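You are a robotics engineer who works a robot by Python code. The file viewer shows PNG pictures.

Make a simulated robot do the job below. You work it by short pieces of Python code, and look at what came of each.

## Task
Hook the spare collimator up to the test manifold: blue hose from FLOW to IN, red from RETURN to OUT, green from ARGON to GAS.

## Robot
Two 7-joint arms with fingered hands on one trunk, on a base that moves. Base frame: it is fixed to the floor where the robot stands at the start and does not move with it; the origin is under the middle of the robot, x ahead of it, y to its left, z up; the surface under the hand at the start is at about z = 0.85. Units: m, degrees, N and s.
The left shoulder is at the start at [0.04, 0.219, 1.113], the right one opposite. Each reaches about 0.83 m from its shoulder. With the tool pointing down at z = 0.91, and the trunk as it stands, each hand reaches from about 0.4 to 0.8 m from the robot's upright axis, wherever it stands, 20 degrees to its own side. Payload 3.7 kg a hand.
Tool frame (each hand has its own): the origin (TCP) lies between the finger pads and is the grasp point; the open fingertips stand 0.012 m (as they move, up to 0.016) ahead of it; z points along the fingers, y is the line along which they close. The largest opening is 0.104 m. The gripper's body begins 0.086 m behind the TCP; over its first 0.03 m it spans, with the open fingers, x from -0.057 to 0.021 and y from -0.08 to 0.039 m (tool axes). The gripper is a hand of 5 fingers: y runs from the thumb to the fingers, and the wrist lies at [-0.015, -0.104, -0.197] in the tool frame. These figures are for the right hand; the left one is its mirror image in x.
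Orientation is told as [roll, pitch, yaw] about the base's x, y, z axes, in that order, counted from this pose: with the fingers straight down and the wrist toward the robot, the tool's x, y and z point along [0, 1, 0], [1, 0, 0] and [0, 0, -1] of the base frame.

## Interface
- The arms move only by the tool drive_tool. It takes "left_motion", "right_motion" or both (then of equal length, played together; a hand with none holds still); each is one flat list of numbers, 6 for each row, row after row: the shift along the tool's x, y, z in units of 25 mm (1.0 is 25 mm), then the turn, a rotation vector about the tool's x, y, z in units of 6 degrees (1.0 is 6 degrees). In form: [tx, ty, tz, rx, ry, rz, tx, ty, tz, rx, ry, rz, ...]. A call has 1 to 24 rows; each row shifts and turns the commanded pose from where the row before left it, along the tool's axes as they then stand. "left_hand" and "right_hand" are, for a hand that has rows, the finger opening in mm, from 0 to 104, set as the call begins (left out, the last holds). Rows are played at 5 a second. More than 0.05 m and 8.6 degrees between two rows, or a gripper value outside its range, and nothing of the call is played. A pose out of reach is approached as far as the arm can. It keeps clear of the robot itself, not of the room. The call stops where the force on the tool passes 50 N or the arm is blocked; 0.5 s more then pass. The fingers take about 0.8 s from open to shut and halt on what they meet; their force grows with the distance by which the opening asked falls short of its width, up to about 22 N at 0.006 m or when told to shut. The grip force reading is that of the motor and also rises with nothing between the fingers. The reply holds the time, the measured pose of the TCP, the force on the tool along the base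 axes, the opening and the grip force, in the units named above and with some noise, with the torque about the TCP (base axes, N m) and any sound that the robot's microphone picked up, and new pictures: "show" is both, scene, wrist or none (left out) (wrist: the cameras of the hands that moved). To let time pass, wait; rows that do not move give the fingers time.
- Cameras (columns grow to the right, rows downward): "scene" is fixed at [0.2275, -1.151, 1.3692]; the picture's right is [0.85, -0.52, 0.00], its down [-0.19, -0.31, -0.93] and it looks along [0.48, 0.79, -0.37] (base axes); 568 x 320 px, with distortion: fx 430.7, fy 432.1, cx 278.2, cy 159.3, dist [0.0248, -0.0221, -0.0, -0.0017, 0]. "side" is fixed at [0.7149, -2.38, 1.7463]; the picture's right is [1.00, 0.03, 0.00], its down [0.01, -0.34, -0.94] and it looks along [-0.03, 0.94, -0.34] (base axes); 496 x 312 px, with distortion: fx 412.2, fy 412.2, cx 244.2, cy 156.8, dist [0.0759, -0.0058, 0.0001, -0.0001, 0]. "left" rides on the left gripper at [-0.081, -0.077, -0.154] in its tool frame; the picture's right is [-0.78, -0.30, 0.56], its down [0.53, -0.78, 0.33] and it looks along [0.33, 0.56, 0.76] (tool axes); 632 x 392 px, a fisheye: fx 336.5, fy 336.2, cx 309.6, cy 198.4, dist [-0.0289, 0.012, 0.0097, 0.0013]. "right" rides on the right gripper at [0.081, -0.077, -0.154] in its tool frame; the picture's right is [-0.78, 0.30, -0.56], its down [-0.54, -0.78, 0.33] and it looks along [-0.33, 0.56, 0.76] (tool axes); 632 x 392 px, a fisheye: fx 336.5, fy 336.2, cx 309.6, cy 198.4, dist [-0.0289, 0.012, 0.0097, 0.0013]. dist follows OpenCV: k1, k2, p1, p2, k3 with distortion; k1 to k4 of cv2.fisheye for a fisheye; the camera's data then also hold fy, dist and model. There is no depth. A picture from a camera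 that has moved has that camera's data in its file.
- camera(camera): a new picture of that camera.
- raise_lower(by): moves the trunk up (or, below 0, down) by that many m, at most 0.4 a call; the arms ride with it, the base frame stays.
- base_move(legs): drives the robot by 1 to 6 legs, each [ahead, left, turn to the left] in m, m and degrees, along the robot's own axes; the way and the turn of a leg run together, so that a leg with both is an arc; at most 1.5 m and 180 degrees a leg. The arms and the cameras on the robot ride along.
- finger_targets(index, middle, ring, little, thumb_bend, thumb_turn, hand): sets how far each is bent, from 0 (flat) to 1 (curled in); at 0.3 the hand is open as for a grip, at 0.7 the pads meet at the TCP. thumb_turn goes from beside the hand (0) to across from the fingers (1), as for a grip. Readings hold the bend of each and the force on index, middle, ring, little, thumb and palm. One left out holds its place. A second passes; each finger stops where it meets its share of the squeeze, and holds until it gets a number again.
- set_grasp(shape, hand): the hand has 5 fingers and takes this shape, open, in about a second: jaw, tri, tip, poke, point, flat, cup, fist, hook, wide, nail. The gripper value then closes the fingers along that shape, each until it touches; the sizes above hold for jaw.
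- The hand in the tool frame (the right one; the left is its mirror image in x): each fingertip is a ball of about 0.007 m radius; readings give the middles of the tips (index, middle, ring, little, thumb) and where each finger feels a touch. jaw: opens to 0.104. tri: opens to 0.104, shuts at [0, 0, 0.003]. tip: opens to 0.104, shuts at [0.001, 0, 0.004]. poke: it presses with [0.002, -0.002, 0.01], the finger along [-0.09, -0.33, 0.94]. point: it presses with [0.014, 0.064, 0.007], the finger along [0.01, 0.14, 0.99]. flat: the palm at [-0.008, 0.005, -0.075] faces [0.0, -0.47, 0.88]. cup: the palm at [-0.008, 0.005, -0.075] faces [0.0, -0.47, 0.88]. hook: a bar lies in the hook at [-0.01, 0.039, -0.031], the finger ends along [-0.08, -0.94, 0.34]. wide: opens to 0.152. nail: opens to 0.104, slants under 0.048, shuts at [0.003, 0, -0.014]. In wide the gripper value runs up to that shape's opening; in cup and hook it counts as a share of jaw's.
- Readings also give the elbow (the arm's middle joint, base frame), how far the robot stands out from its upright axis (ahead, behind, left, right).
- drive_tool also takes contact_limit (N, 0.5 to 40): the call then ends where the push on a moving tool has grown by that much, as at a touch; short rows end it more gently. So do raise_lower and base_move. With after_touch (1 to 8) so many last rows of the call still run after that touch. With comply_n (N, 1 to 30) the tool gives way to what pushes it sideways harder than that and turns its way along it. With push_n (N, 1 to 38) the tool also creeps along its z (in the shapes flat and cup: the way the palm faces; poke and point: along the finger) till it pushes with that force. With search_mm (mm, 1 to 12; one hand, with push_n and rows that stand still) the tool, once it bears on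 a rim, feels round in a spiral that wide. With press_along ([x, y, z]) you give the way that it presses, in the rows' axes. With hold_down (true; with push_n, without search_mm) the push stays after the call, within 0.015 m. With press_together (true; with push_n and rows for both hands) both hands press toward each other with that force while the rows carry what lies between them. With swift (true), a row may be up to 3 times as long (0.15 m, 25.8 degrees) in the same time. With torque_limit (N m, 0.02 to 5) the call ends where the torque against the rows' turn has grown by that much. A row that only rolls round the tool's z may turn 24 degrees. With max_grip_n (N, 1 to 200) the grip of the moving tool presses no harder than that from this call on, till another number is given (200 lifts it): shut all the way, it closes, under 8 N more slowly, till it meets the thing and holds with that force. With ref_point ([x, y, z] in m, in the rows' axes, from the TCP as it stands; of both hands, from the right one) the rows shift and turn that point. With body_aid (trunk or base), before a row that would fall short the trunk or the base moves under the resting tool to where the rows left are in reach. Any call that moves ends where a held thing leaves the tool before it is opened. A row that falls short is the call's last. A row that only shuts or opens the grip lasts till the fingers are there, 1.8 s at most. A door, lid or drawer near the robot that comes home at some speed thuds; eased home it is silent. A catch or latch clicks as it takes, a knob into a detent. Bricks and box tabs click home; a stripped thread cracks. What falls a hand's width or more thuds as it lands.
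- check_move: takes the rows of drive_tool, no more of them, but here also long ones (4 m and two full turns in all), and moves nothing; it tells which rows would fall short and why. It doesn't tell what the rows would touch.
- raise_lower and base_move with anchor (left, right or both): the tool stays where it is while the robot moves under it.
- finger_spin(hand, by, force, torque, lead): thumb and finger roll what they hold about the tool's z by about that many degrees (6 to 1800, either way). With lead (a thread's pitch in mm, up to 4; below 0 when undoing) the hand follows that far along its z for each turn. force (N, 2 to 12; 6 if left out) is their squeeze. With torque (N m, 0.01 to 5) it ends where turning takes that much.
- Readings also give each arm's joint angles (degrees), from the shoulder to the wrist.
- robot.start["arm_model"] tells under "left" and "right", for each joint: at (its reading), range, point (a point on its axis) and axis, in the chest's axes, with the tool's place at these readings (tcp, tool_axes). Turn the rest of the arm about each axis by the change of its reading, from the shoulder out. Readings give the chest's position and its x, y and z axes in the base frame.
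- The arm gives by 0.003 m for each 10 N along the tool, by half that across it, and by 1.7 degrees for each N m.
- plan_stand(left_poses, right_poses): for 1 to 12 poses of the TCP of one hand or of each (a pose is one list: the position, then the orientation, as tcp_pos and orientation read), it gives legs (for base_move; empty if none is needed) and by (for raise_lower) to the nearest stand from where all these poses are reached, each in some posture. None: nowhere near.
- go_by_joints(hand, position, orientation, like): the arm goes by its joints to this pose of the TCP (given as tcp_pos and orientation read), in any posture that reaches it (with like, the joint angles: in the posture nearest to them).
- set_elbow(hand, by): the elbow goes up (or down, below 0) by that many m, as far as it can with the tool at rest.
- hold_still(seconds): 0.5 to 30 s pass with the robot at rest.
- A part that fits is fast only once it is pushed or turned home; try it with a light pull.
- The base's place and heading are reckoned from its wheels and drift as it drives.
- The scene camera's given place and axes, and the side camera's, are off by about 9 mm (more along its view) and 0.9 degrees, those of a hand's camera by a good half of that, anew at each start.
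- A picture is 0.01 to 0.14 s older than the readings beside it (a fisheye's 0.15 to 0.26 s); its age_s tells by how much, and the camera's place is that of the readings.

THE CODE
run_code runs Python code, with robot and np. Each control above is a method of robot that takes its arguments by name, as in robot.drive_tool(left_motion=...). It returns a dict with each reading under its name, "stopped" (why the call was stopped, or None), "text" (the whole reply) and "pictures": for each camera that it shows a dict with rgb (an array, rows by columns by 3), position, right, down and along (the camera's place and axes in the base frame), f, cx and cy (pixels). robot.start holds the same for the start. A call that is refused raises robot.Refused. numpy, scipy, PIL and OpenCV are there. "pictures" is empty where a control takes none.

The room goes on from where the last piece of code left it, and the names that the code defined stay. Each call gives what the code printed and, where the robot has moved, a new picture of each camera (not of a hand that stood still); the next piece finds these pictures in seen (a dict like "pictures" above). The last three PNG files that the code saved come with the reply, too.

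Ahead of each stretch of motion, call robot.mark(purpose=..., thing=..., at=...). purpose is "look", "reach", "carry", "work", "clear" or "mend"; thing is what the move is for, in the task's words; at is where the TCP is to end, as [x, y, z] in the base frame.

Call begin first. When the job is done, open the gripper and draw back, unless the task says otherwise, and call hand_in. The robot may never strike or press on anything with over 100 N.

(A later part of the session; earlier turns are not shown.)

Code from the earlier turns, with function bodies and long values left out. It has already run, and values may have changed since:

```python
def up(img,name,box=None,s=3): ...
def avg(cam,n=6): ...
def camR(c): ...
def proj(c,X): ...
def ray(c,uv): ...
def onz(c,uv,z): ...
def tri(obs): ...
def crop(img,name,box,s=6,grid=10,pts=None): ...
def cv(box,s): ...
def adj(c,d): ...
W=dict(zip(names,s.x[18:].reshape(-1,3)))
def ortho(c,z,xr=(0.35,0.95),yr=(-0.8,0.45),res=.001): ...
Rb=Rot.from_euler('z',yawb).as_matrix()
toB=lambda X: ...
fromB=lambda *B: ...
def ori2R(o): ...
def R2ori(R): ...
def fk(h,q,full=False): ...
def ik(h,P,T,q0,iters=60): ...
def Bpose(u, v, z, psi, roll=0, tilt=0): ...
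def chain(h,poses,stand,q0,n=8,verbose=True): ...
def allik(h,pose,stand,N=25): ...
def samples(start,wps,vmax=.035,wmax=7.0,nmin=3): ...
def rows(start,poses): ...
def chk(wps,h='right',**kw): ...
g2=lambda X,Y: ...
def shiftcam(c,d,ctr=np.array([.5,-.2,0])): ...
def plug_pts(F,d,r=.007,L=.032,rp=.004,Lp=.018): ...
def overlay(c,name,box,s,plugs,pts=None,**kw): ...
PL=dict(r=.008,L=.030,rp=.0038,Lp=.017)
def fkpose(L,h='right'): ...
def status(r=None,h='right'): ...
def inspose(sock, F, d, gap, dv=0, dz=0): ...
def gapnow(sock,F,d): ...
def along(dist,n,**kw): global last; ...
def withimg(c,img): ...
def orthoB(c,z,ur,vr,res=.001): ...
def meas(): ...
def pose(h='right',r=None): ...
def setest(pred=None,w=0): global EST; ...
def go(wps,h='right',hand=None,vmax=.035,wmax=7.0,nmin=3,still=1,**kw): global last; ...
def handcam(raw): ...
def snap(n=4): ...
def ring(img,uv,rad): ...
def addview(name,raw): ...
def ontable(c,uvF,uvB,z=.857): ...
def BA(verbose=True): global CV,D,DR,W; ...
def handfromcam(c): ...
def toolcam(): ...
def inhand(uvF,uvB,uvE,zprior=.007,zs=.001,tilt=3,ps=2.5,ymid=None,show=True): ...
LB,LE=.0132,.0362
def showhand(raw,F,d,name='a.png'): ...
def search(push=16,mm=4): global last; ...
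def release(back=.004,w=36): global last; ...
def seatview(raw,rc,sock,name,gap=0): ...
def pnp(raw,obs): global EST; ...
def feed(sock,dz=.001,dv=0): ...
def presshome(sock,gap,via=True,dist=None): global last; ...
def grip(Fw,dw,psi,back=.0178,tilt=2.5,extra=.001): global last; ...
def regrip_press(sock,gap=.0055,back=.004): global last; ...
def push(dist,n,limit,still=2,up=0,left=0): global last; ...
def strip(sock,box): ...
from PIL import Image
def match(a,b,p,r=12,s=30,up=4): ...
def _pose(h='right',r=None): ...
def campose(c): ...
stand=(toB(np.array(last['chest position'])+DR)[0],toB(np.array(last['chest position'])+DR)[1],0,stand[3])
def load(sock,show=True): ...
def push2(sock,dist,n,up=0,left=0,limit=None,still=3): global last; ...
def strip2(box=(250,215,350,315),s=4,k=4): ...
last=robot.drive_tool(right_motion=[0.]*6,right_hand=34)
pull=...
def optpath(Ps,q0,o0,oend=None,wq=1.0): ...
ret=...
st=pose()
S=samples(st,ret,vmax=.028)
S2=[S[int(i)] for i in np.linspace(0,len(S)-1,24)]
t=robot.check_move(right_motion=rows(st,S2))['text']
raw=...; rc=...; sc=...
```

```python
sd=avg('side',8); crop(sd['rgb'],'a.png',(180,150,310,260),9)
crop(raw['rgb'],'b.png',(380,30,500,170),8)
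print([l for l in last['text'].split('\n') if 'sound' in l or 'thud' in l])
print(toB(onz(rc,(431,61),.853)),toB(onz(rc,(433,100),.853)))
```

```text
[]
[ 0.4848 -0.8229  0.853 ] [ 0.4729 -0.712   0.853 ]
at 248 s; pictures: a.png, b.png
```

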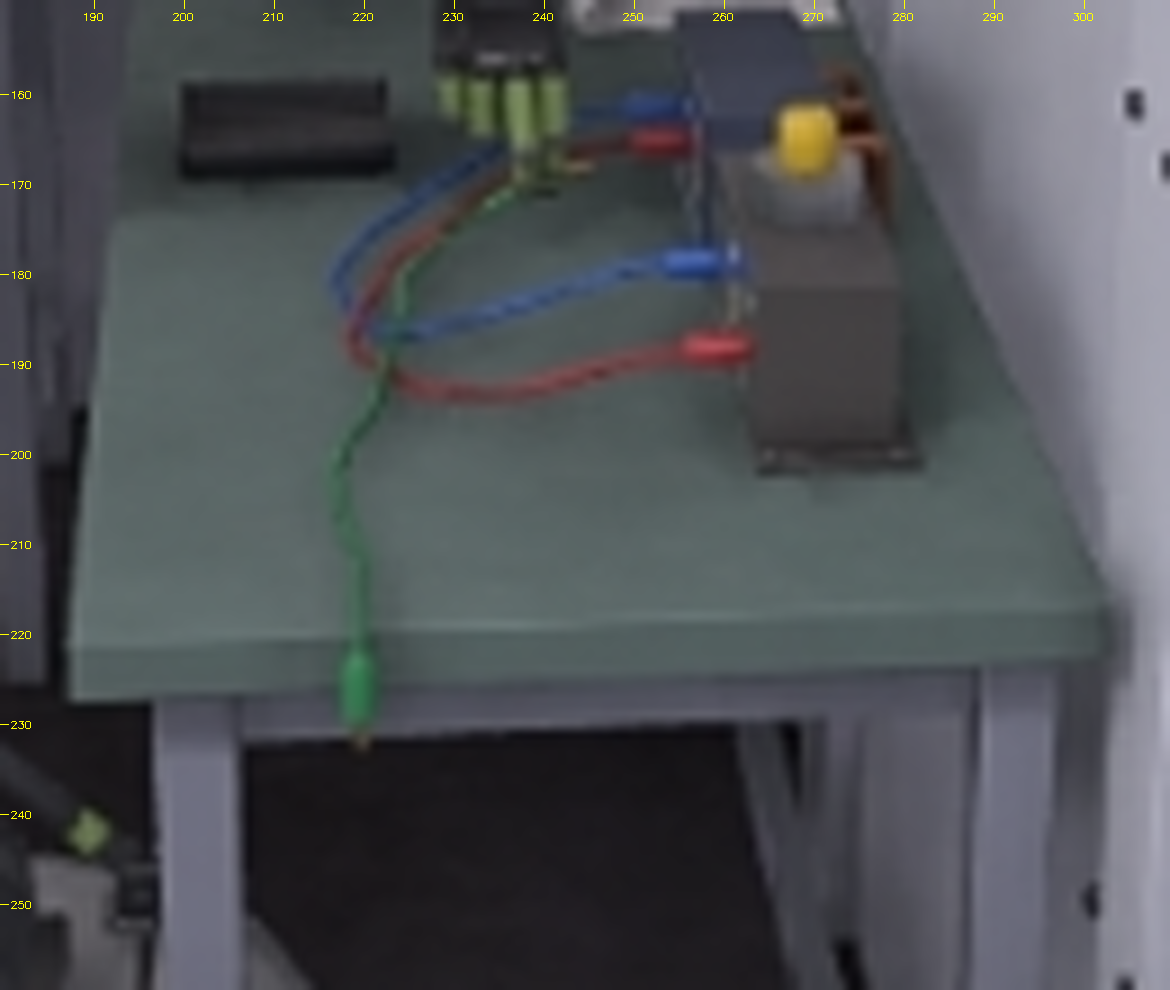

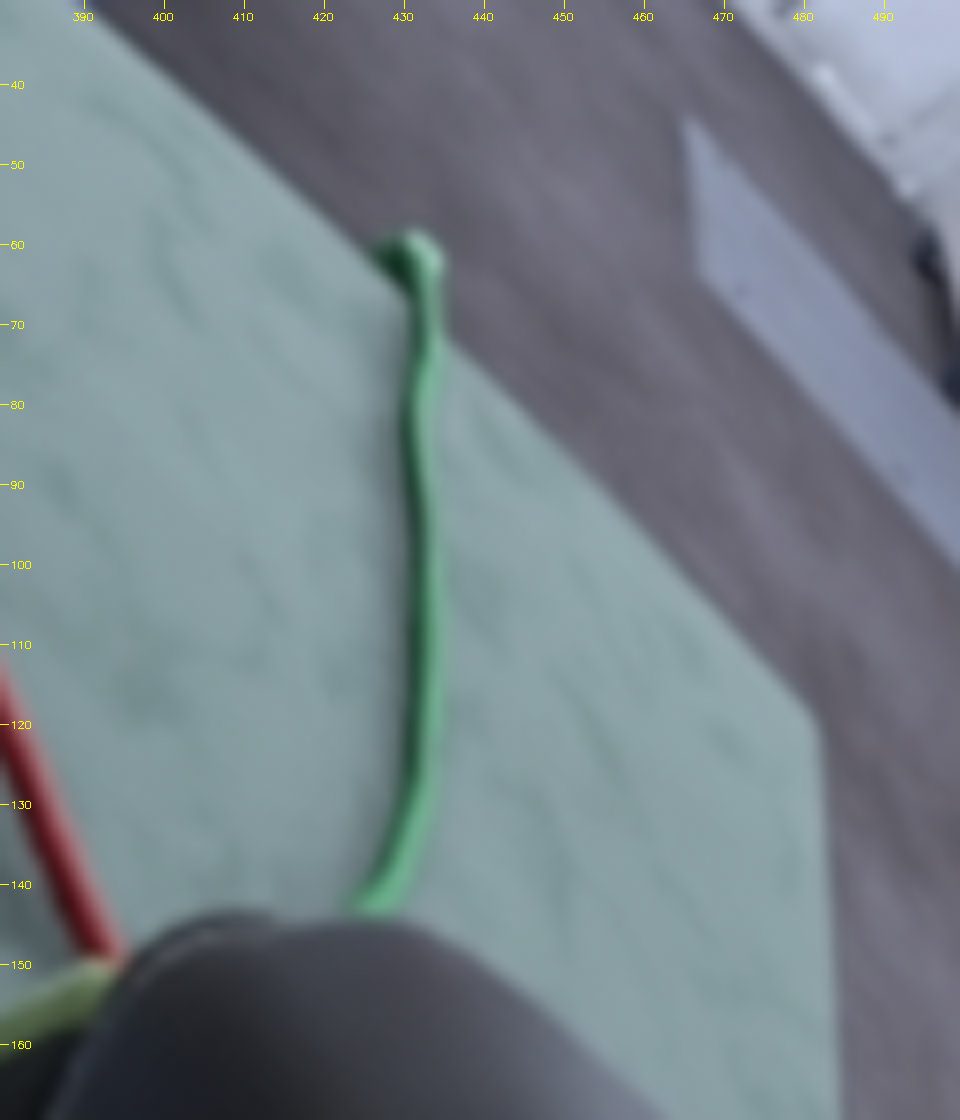

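```python
f5=cv((230,200),9)
print(LB,LE)
uvF=f5(456,503); uvB=f5(292,372); uvE=f5(858,722); print(uvF,uvB,uvE)
ft=np.array(last['right_fingertips']); ym=((ft[0,1]+ft[1,1])/2+ft[4,1])/2; print(ft[[0,1,4]],ym)
F_,d_=inhand(uvF,uvB,uvE,zprior=.005,tilt=-8,ps=10,ymid=ym)
cc=toolcam(); cc['rgb']=raw['rgb']
overlay(cc,'a.png',(230,200,350,310),9,[(F_,d_)],proj(cc,[F_-LE*d_]),**PL)
print('ref grip:'); inhand(f5(447,497),f5(268,388),f5(925,735),zprior=.005,tilt=0,ps=10,ymid=0)
```

```text
0.0132 0.0362
[280.22222222 255.44444444] [262.         240.88888889] [324.88888889 279.77777778]
[[ 0.008   0.0118  0.004 ]
 [-0.0075  0.0106  0.0029]
 [ 0.0004 -0.0125  0.0028]] -0.0006500000000000004
front [ 0.018  -0.001   0.0019] yaw -3.6 pitch -9.5 tip [ 0.0347 -0.002  -0.0009] [ 0.2 -2.5 -0.1  1.9 -0.2  1.  -0.4 -0.2  0.7]
ref grip:
front [0.0166 0.0005 0.0062] yaw -0.2 pitch 5.8 tip [0.0335 0.0004 0.0079] [ 0.5 -0.8 -0.4  0.7 -0.3  0.4 -0.3  0.6  0.6]
at 248 s; pictures: a.png
```

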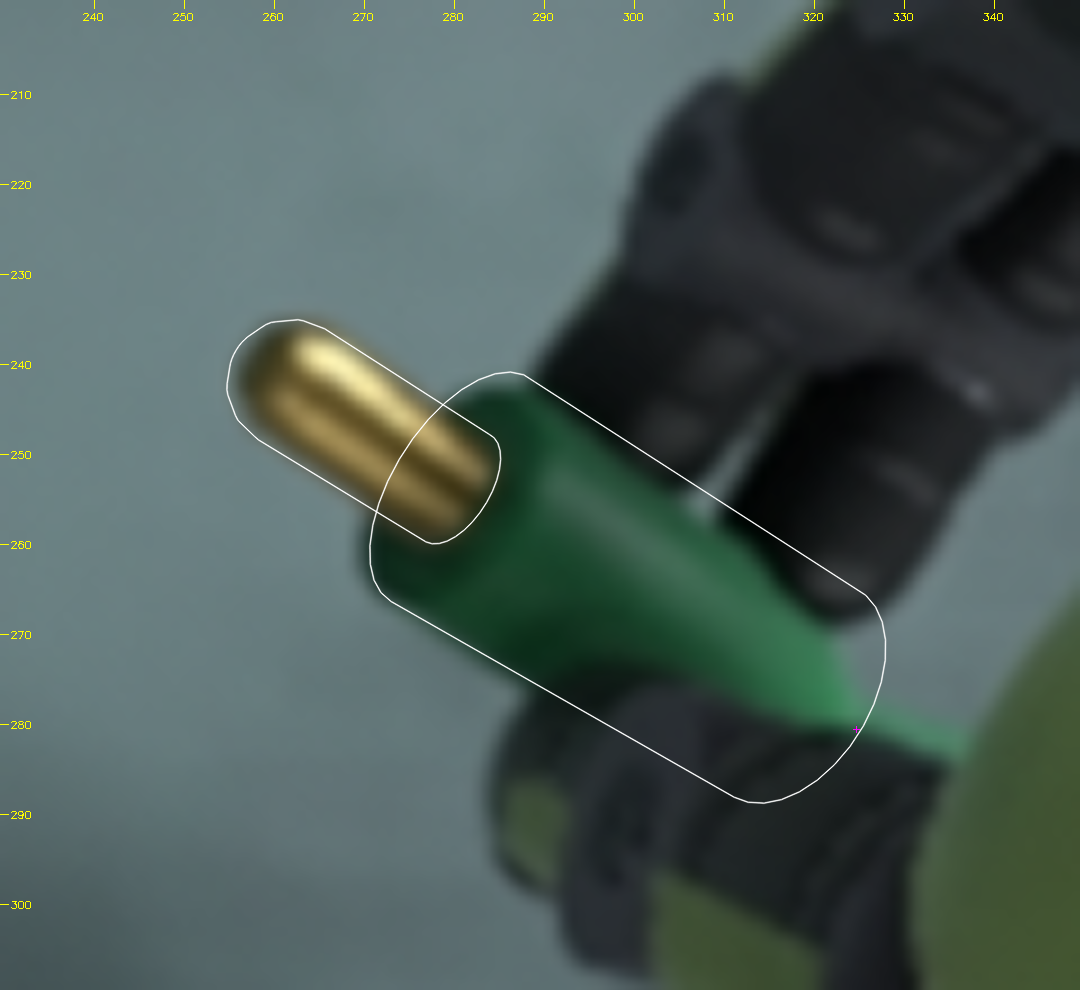

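```python
robot.mark(purpose='mend',thing='green hose plug, tipped in the grip: seat it flat on the bench',at=[float(x) for x in fromB(.612,-.372,.8625)])
go([Bpose(.61,-.371,.878,-89,tilt=2.5),Bpose(.612,-.372,.859,-89,tilt=2.5)],vmax=.005,contact_limit=2.5,still=0)
if last['stopped'] and pose()[0][2]<.87:
    z=pose()[0][2]; dz=max(0,min(.003,z-.863))
    last=robot.drive_tool(right_motion=[0,0,dz/.025,0,0,0]+[0.]*6,right_hand=20); setest(); status(); print(last['right_fingertips'])
raw,rc=snap(2); crop(raw['rgb'],'a.png',(230,200,350,310),9)
```

```text
right B [ 0.6119 -0.373   0.8683] ori [2.6, -0.2, -88.9] F [ 0.  -0.7  1.4] w 0.0087 gf 22.0 ff [11.0, 8.1, 0.0, 0.1, 19.0, 0.1] q [  90.    6. -121.   93.  -96.   96.   -2.] stop stopped in row 12 (right hand): the force on the tool changed by as much as was asked; the commanded pose now lies on the row's line, as far along as the tool got t 250.8
  > right_touch: [[0.0086, 0.0082, 0.0037], [-0.0077, 0.0073, 0.0064], -, -, [0.001, -0.007, 0.004]]
right B [ 0.6117 -0.3706  0.8639] ori [2.5, -0.3, -89.0] F [-0.3  0.7 -0.8] w 0.0189 gf 0.1 ff [0.0, 0.0, 0.0, 0.1, 0.1, 0.0] q [  90.    5. -122.   92.  -96.   95.   -2.] stop None t 251.7
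[[0.0082, 0.0157, 0.0036], [-0.0092, 0.0161, 0.0028], [-0.0248, -0.0043, -0.0641], [-0.0376, -0.0058, -0.0715], [-0.0011, -0.0167, 0.0028]]
at 252 s; pictures: scene, right, side, a.png
```

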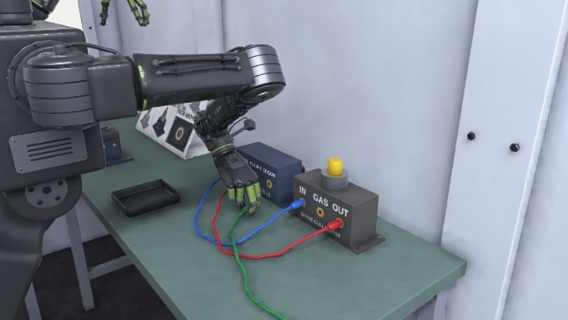

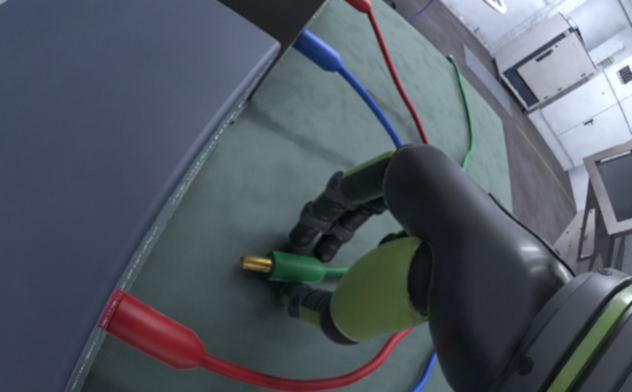

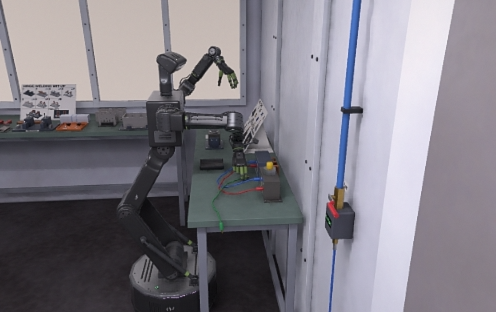

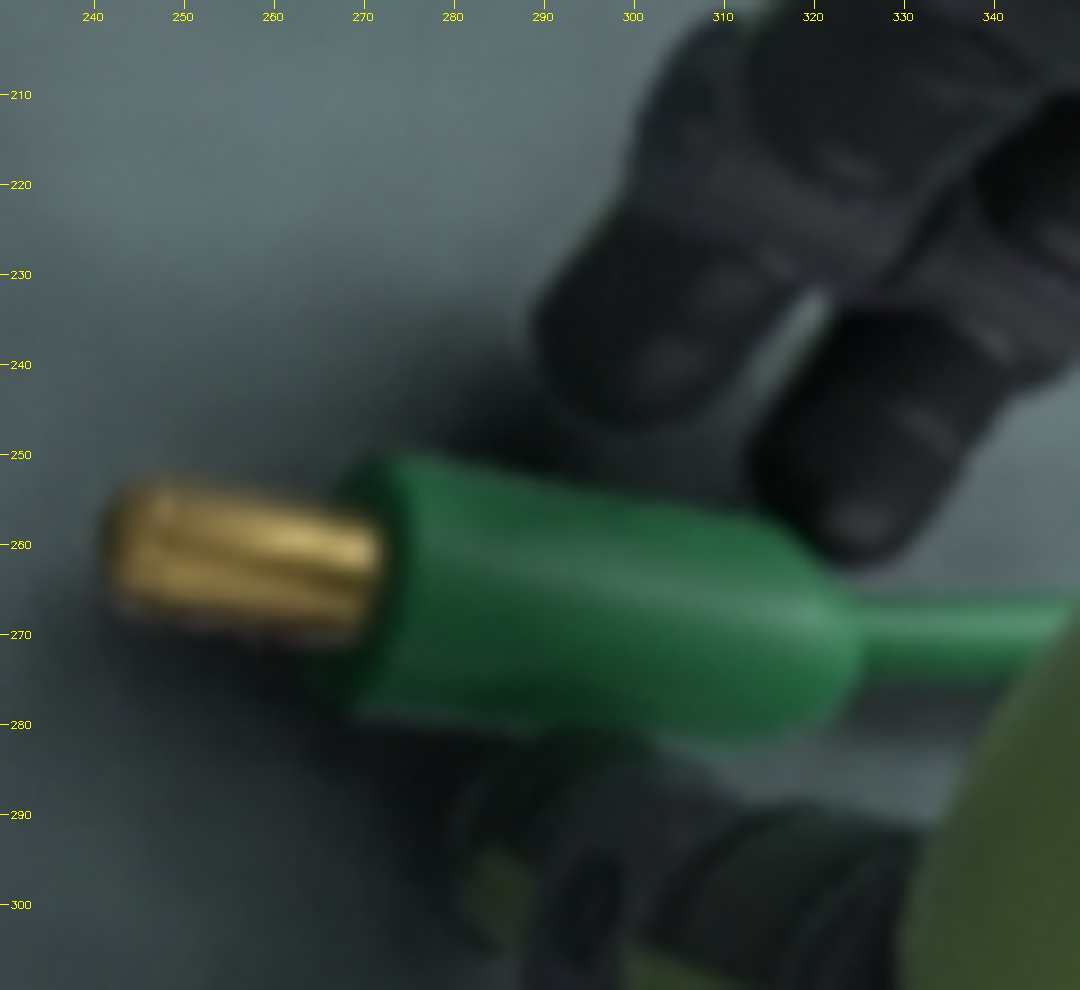

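```python
Fw,dw,psi=ontable(rc,f5(358,578),f5(850,640))
overlay(rc,'a.png',(230,200,350,310),9,[(Fw,dw)],**PL)
P,R=pose(); print('in tool',R.T@(Fw-P),R.T@dw, 'grip pt',toB(Fw-.017*dw))
```

```text
front [ 0.6314 -0.3633  0.857 ] psi -67.8 len 0.0360
in tool [ 0.01948612 -0.0069953   0.00769269] [ 0.93132382 -0.36216959  0.03832924] grip pt [ 0.6156 -0.3698  0.857 ]
at 252 s; pictures: a.png
```

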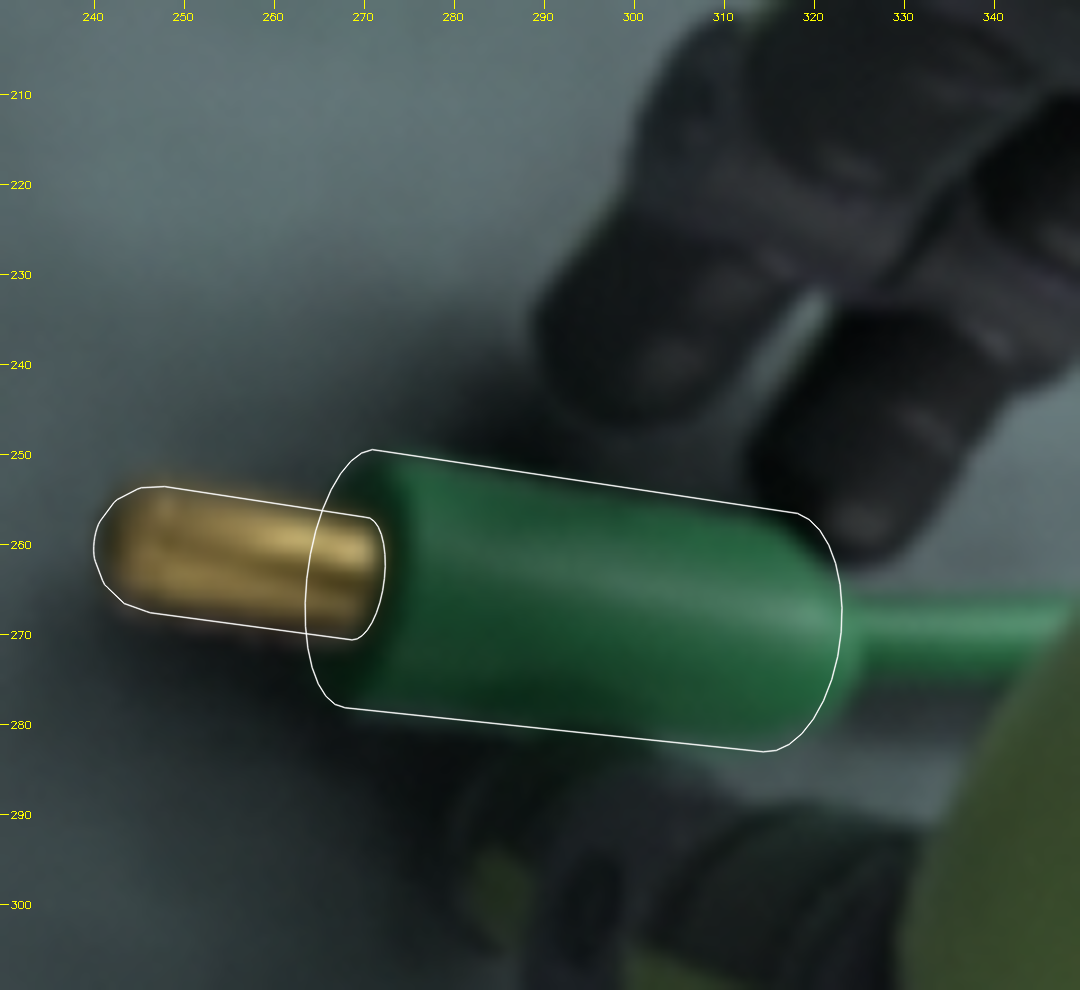

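```python
g=toB(Fw-.0168*dw)
go([Bpose(g[0],g[1],.8645,-69,tilt=2.5)],wmax=7,still=0)
go([Bpose(g[0],g[1],.859,-69,tilt=2.5)],vmax=.003,contact_limit=2.5,still=0)
raw,rc=snap(1); crop(raw['rgb'],'a.png',(230,200,350,310),9)
```

```text
right B [ 0.6156 -0.37    0.8647] ori [2.4, -0.3, -69.0] F [ 0.1 -0.4 -0.3] w 0.0206 gf 0.1 ff [0.0, 0.1, 0.1, 0.0, 0.1, 0.1] q [  91.    8. -123.  100. -108.   93.  -13.] stop None t 254.8
right B [ 0.6161 -0.3702  0.8627] ori [2.5, 0.0, -69.1] F [0.2 0.7 0.2] w 0.02 gf 0.1 ff [0.0, 1.2, 0.1, 0.0, 0.2, 0.0] q [  90.    8. -123.  100. -108.   93.  -13.] stop stopped in row 4 (right hand): the force on the tool changed by as much as was asked; the commanded pose now lies on the row's line, as far along as the tool got t 256.0
  > right_touch: [-, [-0.013, 0.0148, 0.0115], -, -, -]
at 256 s; pictures: scene, right, side, a.png
```

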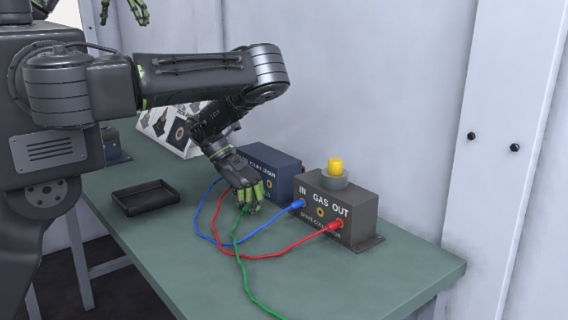

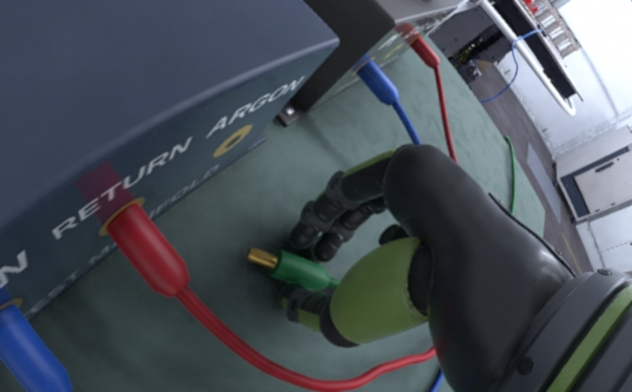

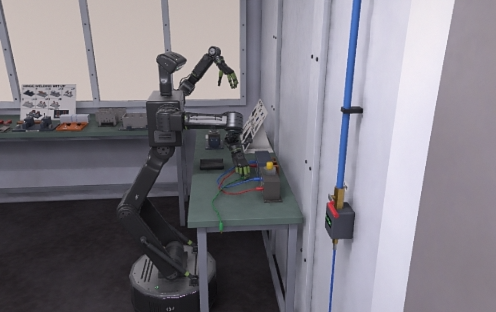

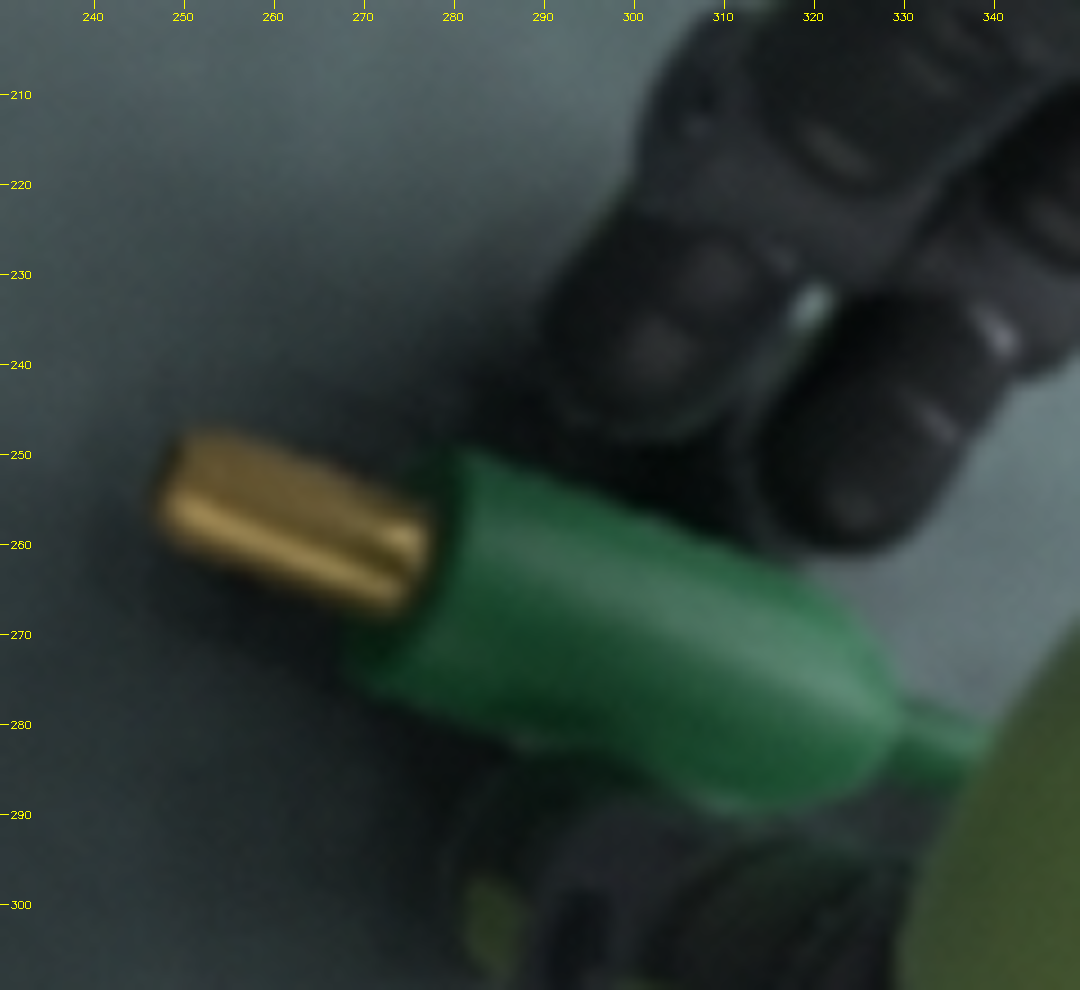

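```python
up=[Bpose(.605,-.355,.93,-64,tilt=2.5),Bpose(.59,-.265,1.07,-48,roll=5,tilt=2.5)]
dn=[Bpose(.555,-.33,.99,-62,roll=8,tilt=3),Bpose(.575,-.358,.93,-82,tilt=3),Bpose(.595,-.3617,.906,-89,tilt=3)]
chain('right',[(str(i),p) for i,p in enumerate(up+dn)],stand,last['right_joint angles'])
st=pose(); S=samples(st,up+dn,vmax=.03); S2=[S[int(i)] for i in np.linspace(0,len(S)-1,min(24,len(S)))]
t=robot.check_move(right_motion=rows(st,S2))['text']; print(t)
if t.startswith('every row'):
    last=robot.drive_tool(right_motion=[0,0,.0008/.025,0,0,0]+[0.]*6*4,right_hand=0); setest(); status(); print(last['right_fingertips'])
    r1=avg('right',1); crop(r1['rgb'],'a.png',(230,200,350,310),6)
```

```text
right 0 [  99.    9. -117.  107. -103.   97.  -16.] err 0.000 worst 0.000 elbow [ 0.55 -0.53  1.26] wrist [ 0.54 -0.27  1.13]
right 1 [ 112.    4. -100.  105.  -91.  102.  -34.] err 0.000 worst 0.000 elbow [ 0.53 -0.5   1.34] wrist [ 0.51 -0.22  1.27]
right 2 [ 104.   12. -108.  118.  -94.   98.  -13.] err 0.000 worst 0.000 elbow [ 0.54 -0.55  1.29] wrist [ 0.5  -0.28  1.2 ]
right 3 [  97.    7. -115.  106.  -93.  101.    1.] err 0.000 worst 0.000 elbow [ 0.55 -0.52  1.25] wrist [ 0.54 -0.26  1.13]
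right 4 [  94.    6. -117.   98.  -93.  100.    1.] err 0.000 worst 0.000 elbow [ 0.55 -0.52  1.23] wrist [ 0.57 -0.26  1.1 ]
every row is in reach
right fingertips at the last pose, as now bent (base frame): [[0.639, -0.317, 0.902], [0.622, -0.319, 0.901], [0.6, -0.298, 0.96], [0.587, -0.298, 0.966], [0.626, -0.283, 0.903]]
right B [ 0.6161 -0.3706  0.8619] ori [2.4, 0.1, -69.1] F [-0.7 -0.   1.2] w 0.0104 gf 22.5 ff [10.2, 11.9, 0.0, 0.1, 20.5, 0.0] q [  90.    8. -123.  100. -108.   93.  -13.] stop None t 257.7
  > right_touch: [[0.0073, 0.0078, 0.0026], [-0.0094, 0.0088, 0.0035], -, -, [-0.0001, -0.0084, 0.0034]]
[[0.0068, 0.012, 0.0038], [-0.0081, 0.013, 0.0031], [-0.0251, -0.0068, -0.063], [-0.0364, -0.0069, -0.0685], [0.0, -0.0119, 0.0036]]
at 258 s; pictures: scene, right, side, a.png
```

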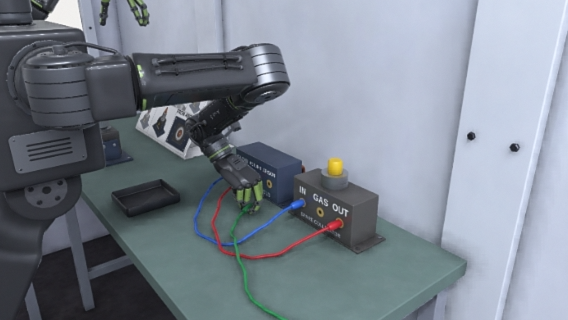

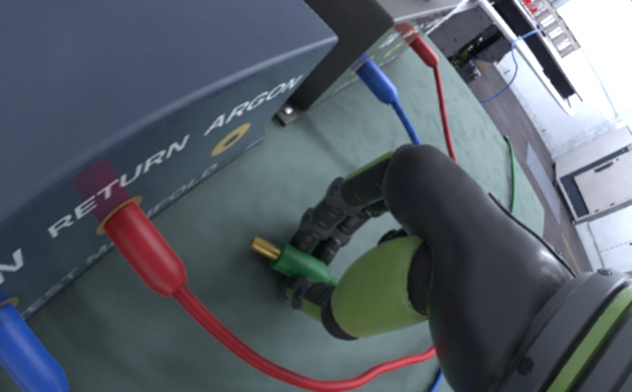

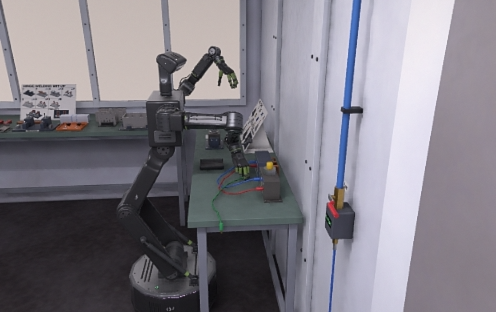

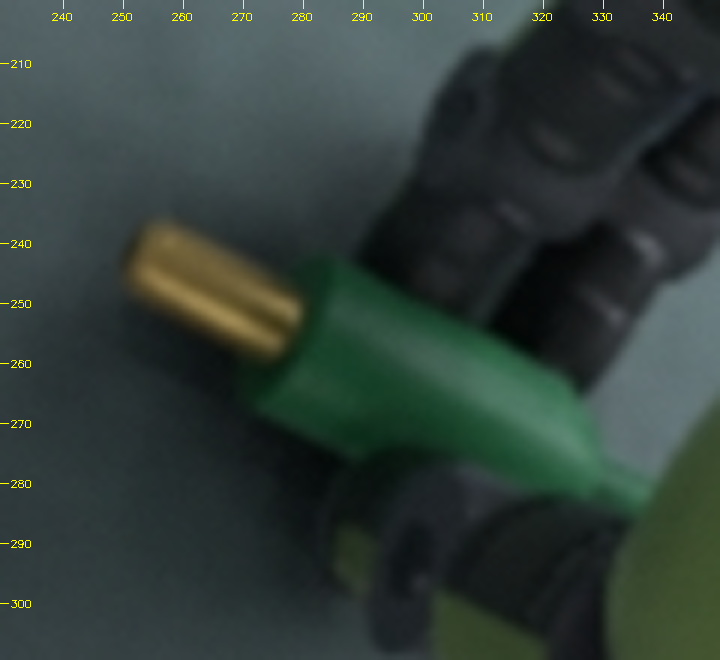

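```python
robot.mark(purpose='mend',thing='green hose: draw its hanging plug back onto the bench',at=[float(x) for x in up[-1][0]])
go(up,vmax=.022,still=1)
```

```text
right B [ 0.5896 -0.2664  1.0713] ori [2.8, 5.2, -47.6] F [ 0.7  0.7 -0.1] w 0.0098 gf 22.1 ff [9.2, 10.6, 0.0, 0.1, 20.1, 0.1] q [ 111.    4. -100.  106.  -91.  102.  -33.] stop None t 261.0
  > right_touch: [[0.0098, 0.0074, 0.0028], [-0.0086, 0.0087, 0.0039], -, -, [-0.0003, -0.0092, 0.0031]]
at 261 s; pictures: scene, right, side
```

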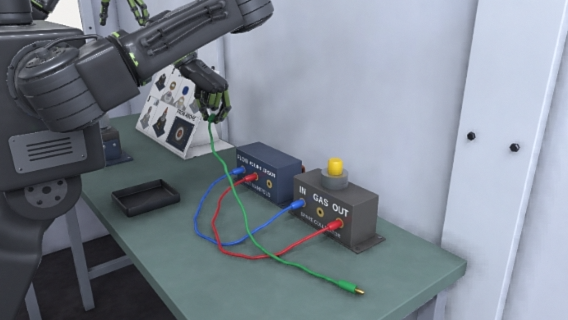

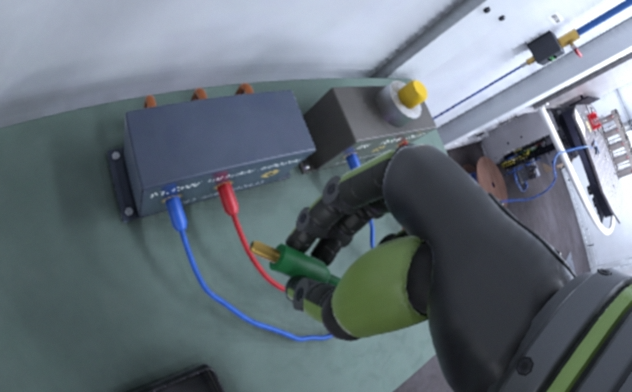

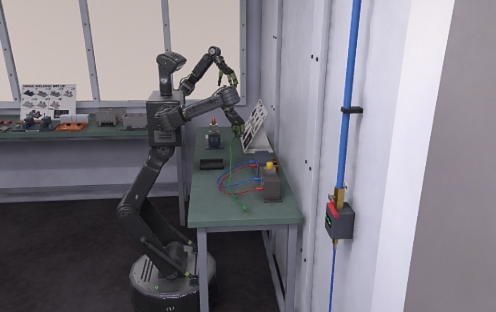

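```python
sc=withimg(CV['s0'],seen['scene']); print(toB(onz(sc,(338,283),.857)),toB(onz(sc,(363,292),.857)))
dn=[Bpose(.55,-.255,1.03,-52,roll=8,tilt=3),Bpose(.535,-.305,.965,-68,roll=6,tilt=3),Bpose(.565,-.352,.922,-84,tilt=3),Bpose(.595,-.3617,.906,-89,tilt=3)]
o_=chain('right',[(str(i),p) for i,p in enumerate(dn)],stand,last['right_joint angles'])
if max(e for q,e in o_)<.001:
    robot.mark(purpose='carry',thing='green hose plug to ARGON',at=[float(x) for x in dn[-1][0]])
    go(dn,vmax=.022,still=2)
    raw,rc=snap(3)
    crop(raw['rgb'],'a.png',(230,200,350,310),9)
    crop(raw['rgb'],'c.png',(70,140,190,300),7,pts=proj(rc,[W[k] for k in ['ARGON','RETURN']]))
```

```text
[ 0.5848 -0.7166  0.857 ] [ 0.6016 -0.7619  0.857 ]
right 0 [ 107.    1. -101.  110.  -90.  100.  -21.] err 0.000 worst 0.000 elbow [ 0.54 -0.49  1.31] wrist [ 0.48 -0.21  1.24]
right 1 [ 101.    4. -109.  114.  -92.   99.   -2.] err 0.000 worst 0.000 elbow [ 0.55 -0.5   1.28] wrist [ 0.48 -0.24  1.17]
right 2 [  96.    5. -116.  106.  -91.  101.    4.] err 0.000 worst 0.000 elbow [ 0.55 -0.51  1.25] wrist [ 0.53 -0.25  1.12]
right 3 [  94.    6. -118.   98.  -92.   99.    1.] err 0.000 worst 0.000 elbow [ 0.55 -0.52  1.24] wrist [ 0.57 -0.26  1.1 ]
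right B [ 0.5955 -0.3608  0.9054] ori [3.2, -0.3, -89.2] F [ 0.4 -1.2  0.8] w 0.0107 gf 22.1 ff [10.4, 9.8, 0.1, 0.1, 21.0, 0.1] q [  95.    5. -119.   98.  -92.   98.    2.] stop None t 264.1
  > right_touch: [[0.0087, 0.0071, 0.0026], [-0.008, 0.0087, 0.0042], -, -, [0.0, -0.0088, 0.0026]]
at 264 s; pictures: scene, right, side, a.png, c.png
```

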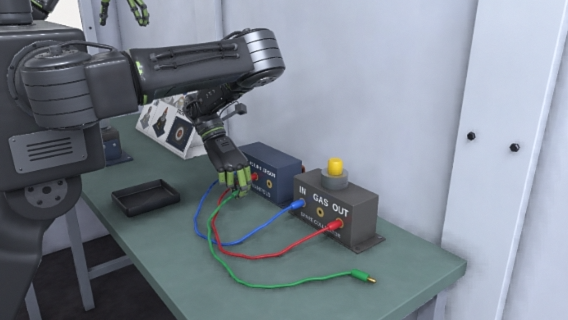

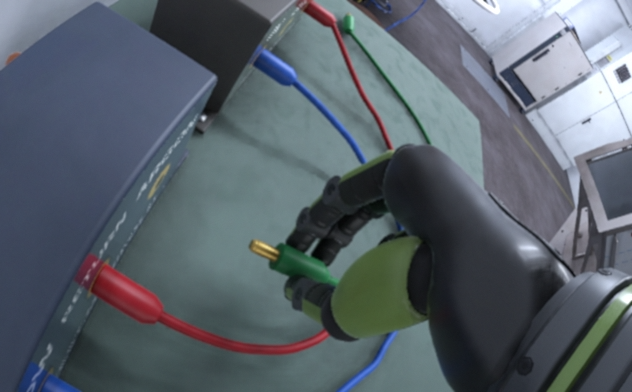

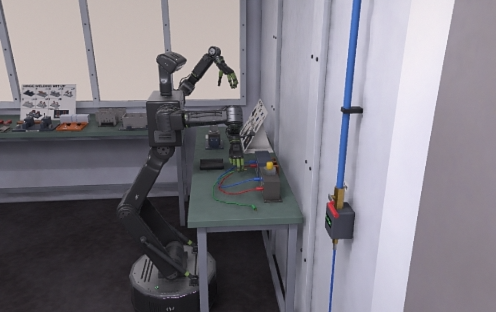

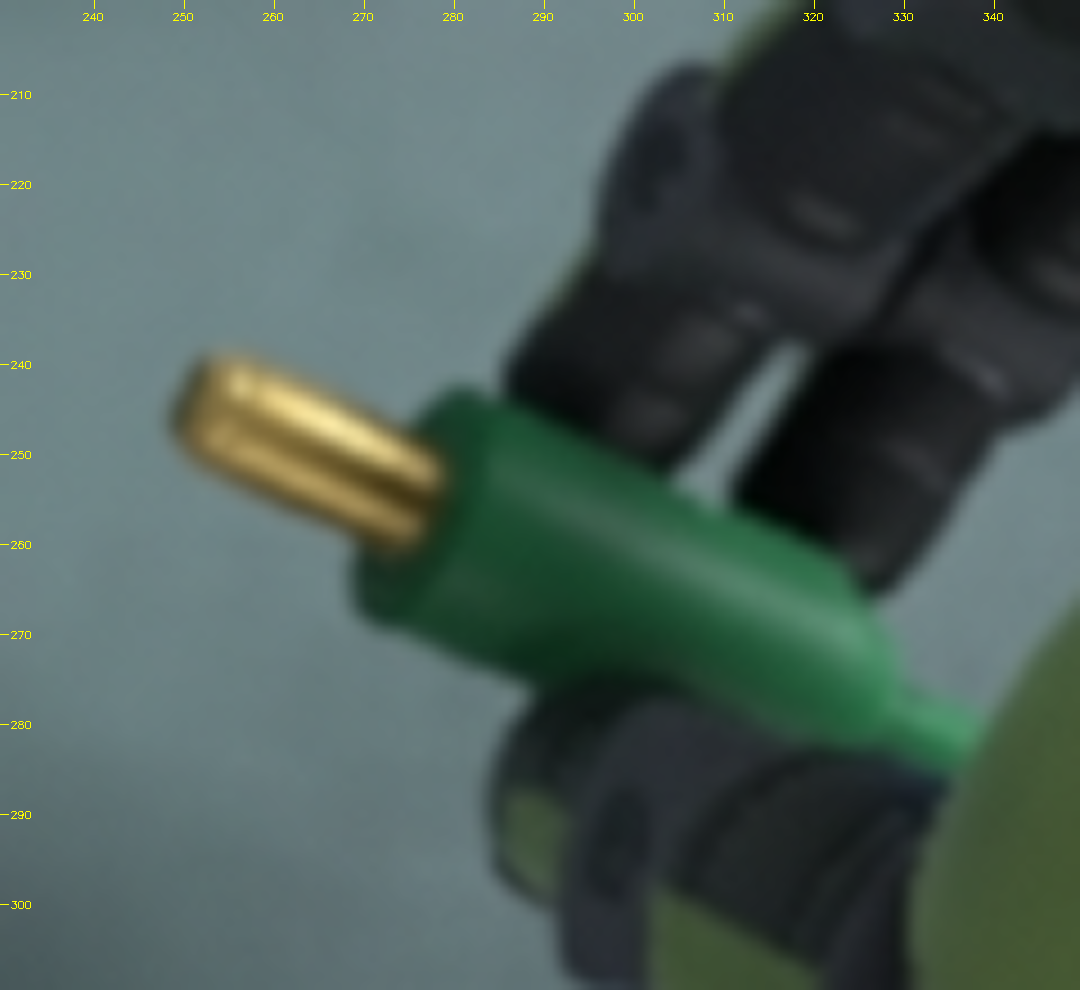

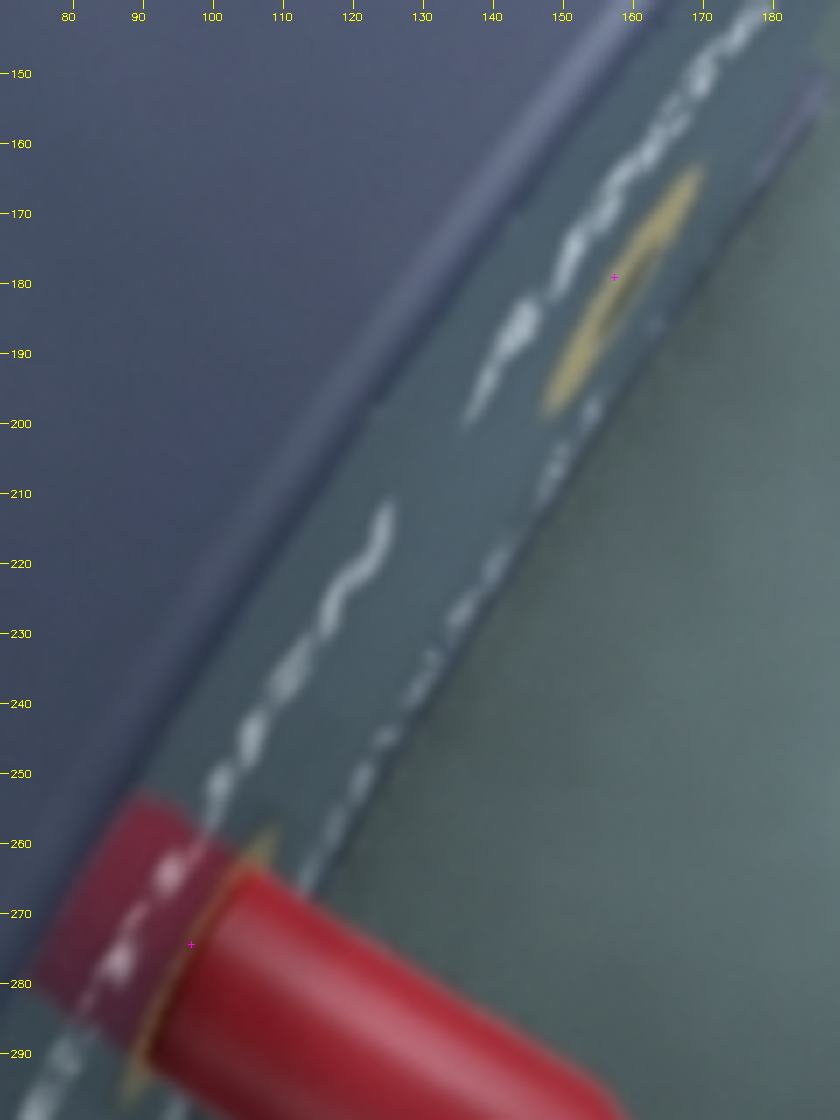

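```python
f7=cv((70,140),7)
rc=pnp(raw,[('ARGON',f7(623.5,292),.4),('RETURN',f7(202,964),.8)])
ft=np.array(last['right_fingertips']); ym=((ft[0,1]+ft[1,1])/2+ft[4,1])/2; print(ft[[0,1,4]],ym)
F_,d_=inhand(f5(421,507),f5(228,407),f5(897,708),zprior=.0045,tilt=2.5,ps=2,ymid=ym)
showhand(raw,F_,d_,'a.png')
P,R=inspose('ARGON',F_,d_,.006); print(toB(P),R2ori(Rb.T@R))
```

```text
pnp shift [ 0.0012 -0.0006  0.    ] [-0.2 -0.   0.  -0.5 -0.7 -1.1 -0.1  0.3 -0.3  0.2]
[[ 0.0088  0.011   0.0029]
 [-0.0091  0.0133  0.0039]
 [ 0.0004 -0.0118  0.0023]] 0.0001749999999999998
front [ 0.0187 -0.0014  0.0052] yaw -5.3 pitch 2.9 tip [ 0.0356 -0.003   0.0061] [-0.2 -1.1  0.3  0.9 -0.2  0.3 -0.1  0.2 -0.1]
[ 0.6663 -0.3614  0.9019] [  2.88432728   0.         -95.26744217]
at 264 s; pictures: a.png
```

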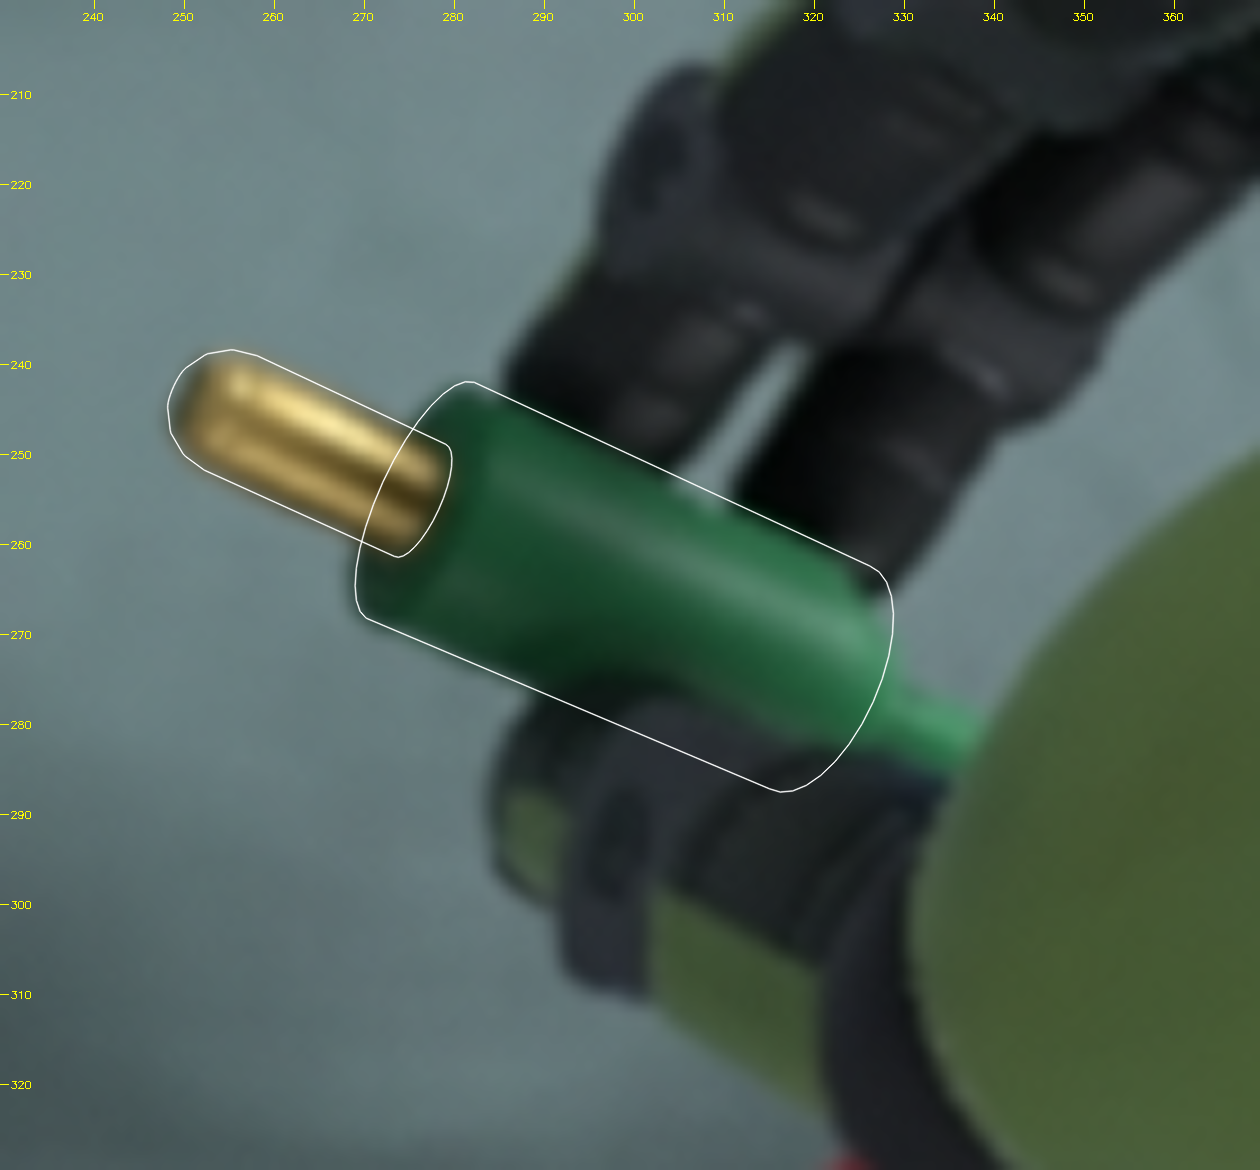

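```python
THING='green hose plug'
feed('ARGON',dz=.0005)
r1=avg('right',1); crop(r1['rgb'],'a.png',(230,200,350,310),6)
```

```text
right B [ 0.6479 -0.3621  0.9023] ori [2.6, 0.1, -95.2] F [ 0.   0.4 -0.5] w 0.0106 gf 21.5 ff [10.7, 9.9, 0.0, 0.0, 20.5, 0.0] q [  93.    4. -118.   84.  -90.   99.   -6.] stop None t 265.8
  > right_touch: [[0.0066, 0.008, 0.0027], [-0.0087, 0.0083, 0.0029], -, -, [-0.0002, -0.0081, 0.0032]]
front rel socket [-0.0244 -0.0007  0.0004] tip [-0.0074 -0.0007  0.0003]
right B [ 0.6555 -0.3622  0.9016] ori [2.6, 0.1, -95.3] F [-1.4 -0.5 -0.4] w 0.0104 gf 22.5 ff [10.3, 10.7, 0.0, 0.0, 20.4, 0.0] q [  93.    3. -118.   81.  -90.   99.   -8.] stop stopped in row 7 (right hand): the force on the tool changed by as much as was asked; the commanded pose now lies on the row's line, as far along as the tool got t 267.6
  > right_touch: [[0.0063, 0.0075, 0.003], [-0.0093, 0.0079, 0.004], -, -, [-0.001, -0.0083, 0.0026]]
front rel socket [-0.0168 -0.0008 -0.0004] tip [ 0.0002 -0.0008 -0.0005]
at 268 s; pictures: scene, right, side, a.png
```

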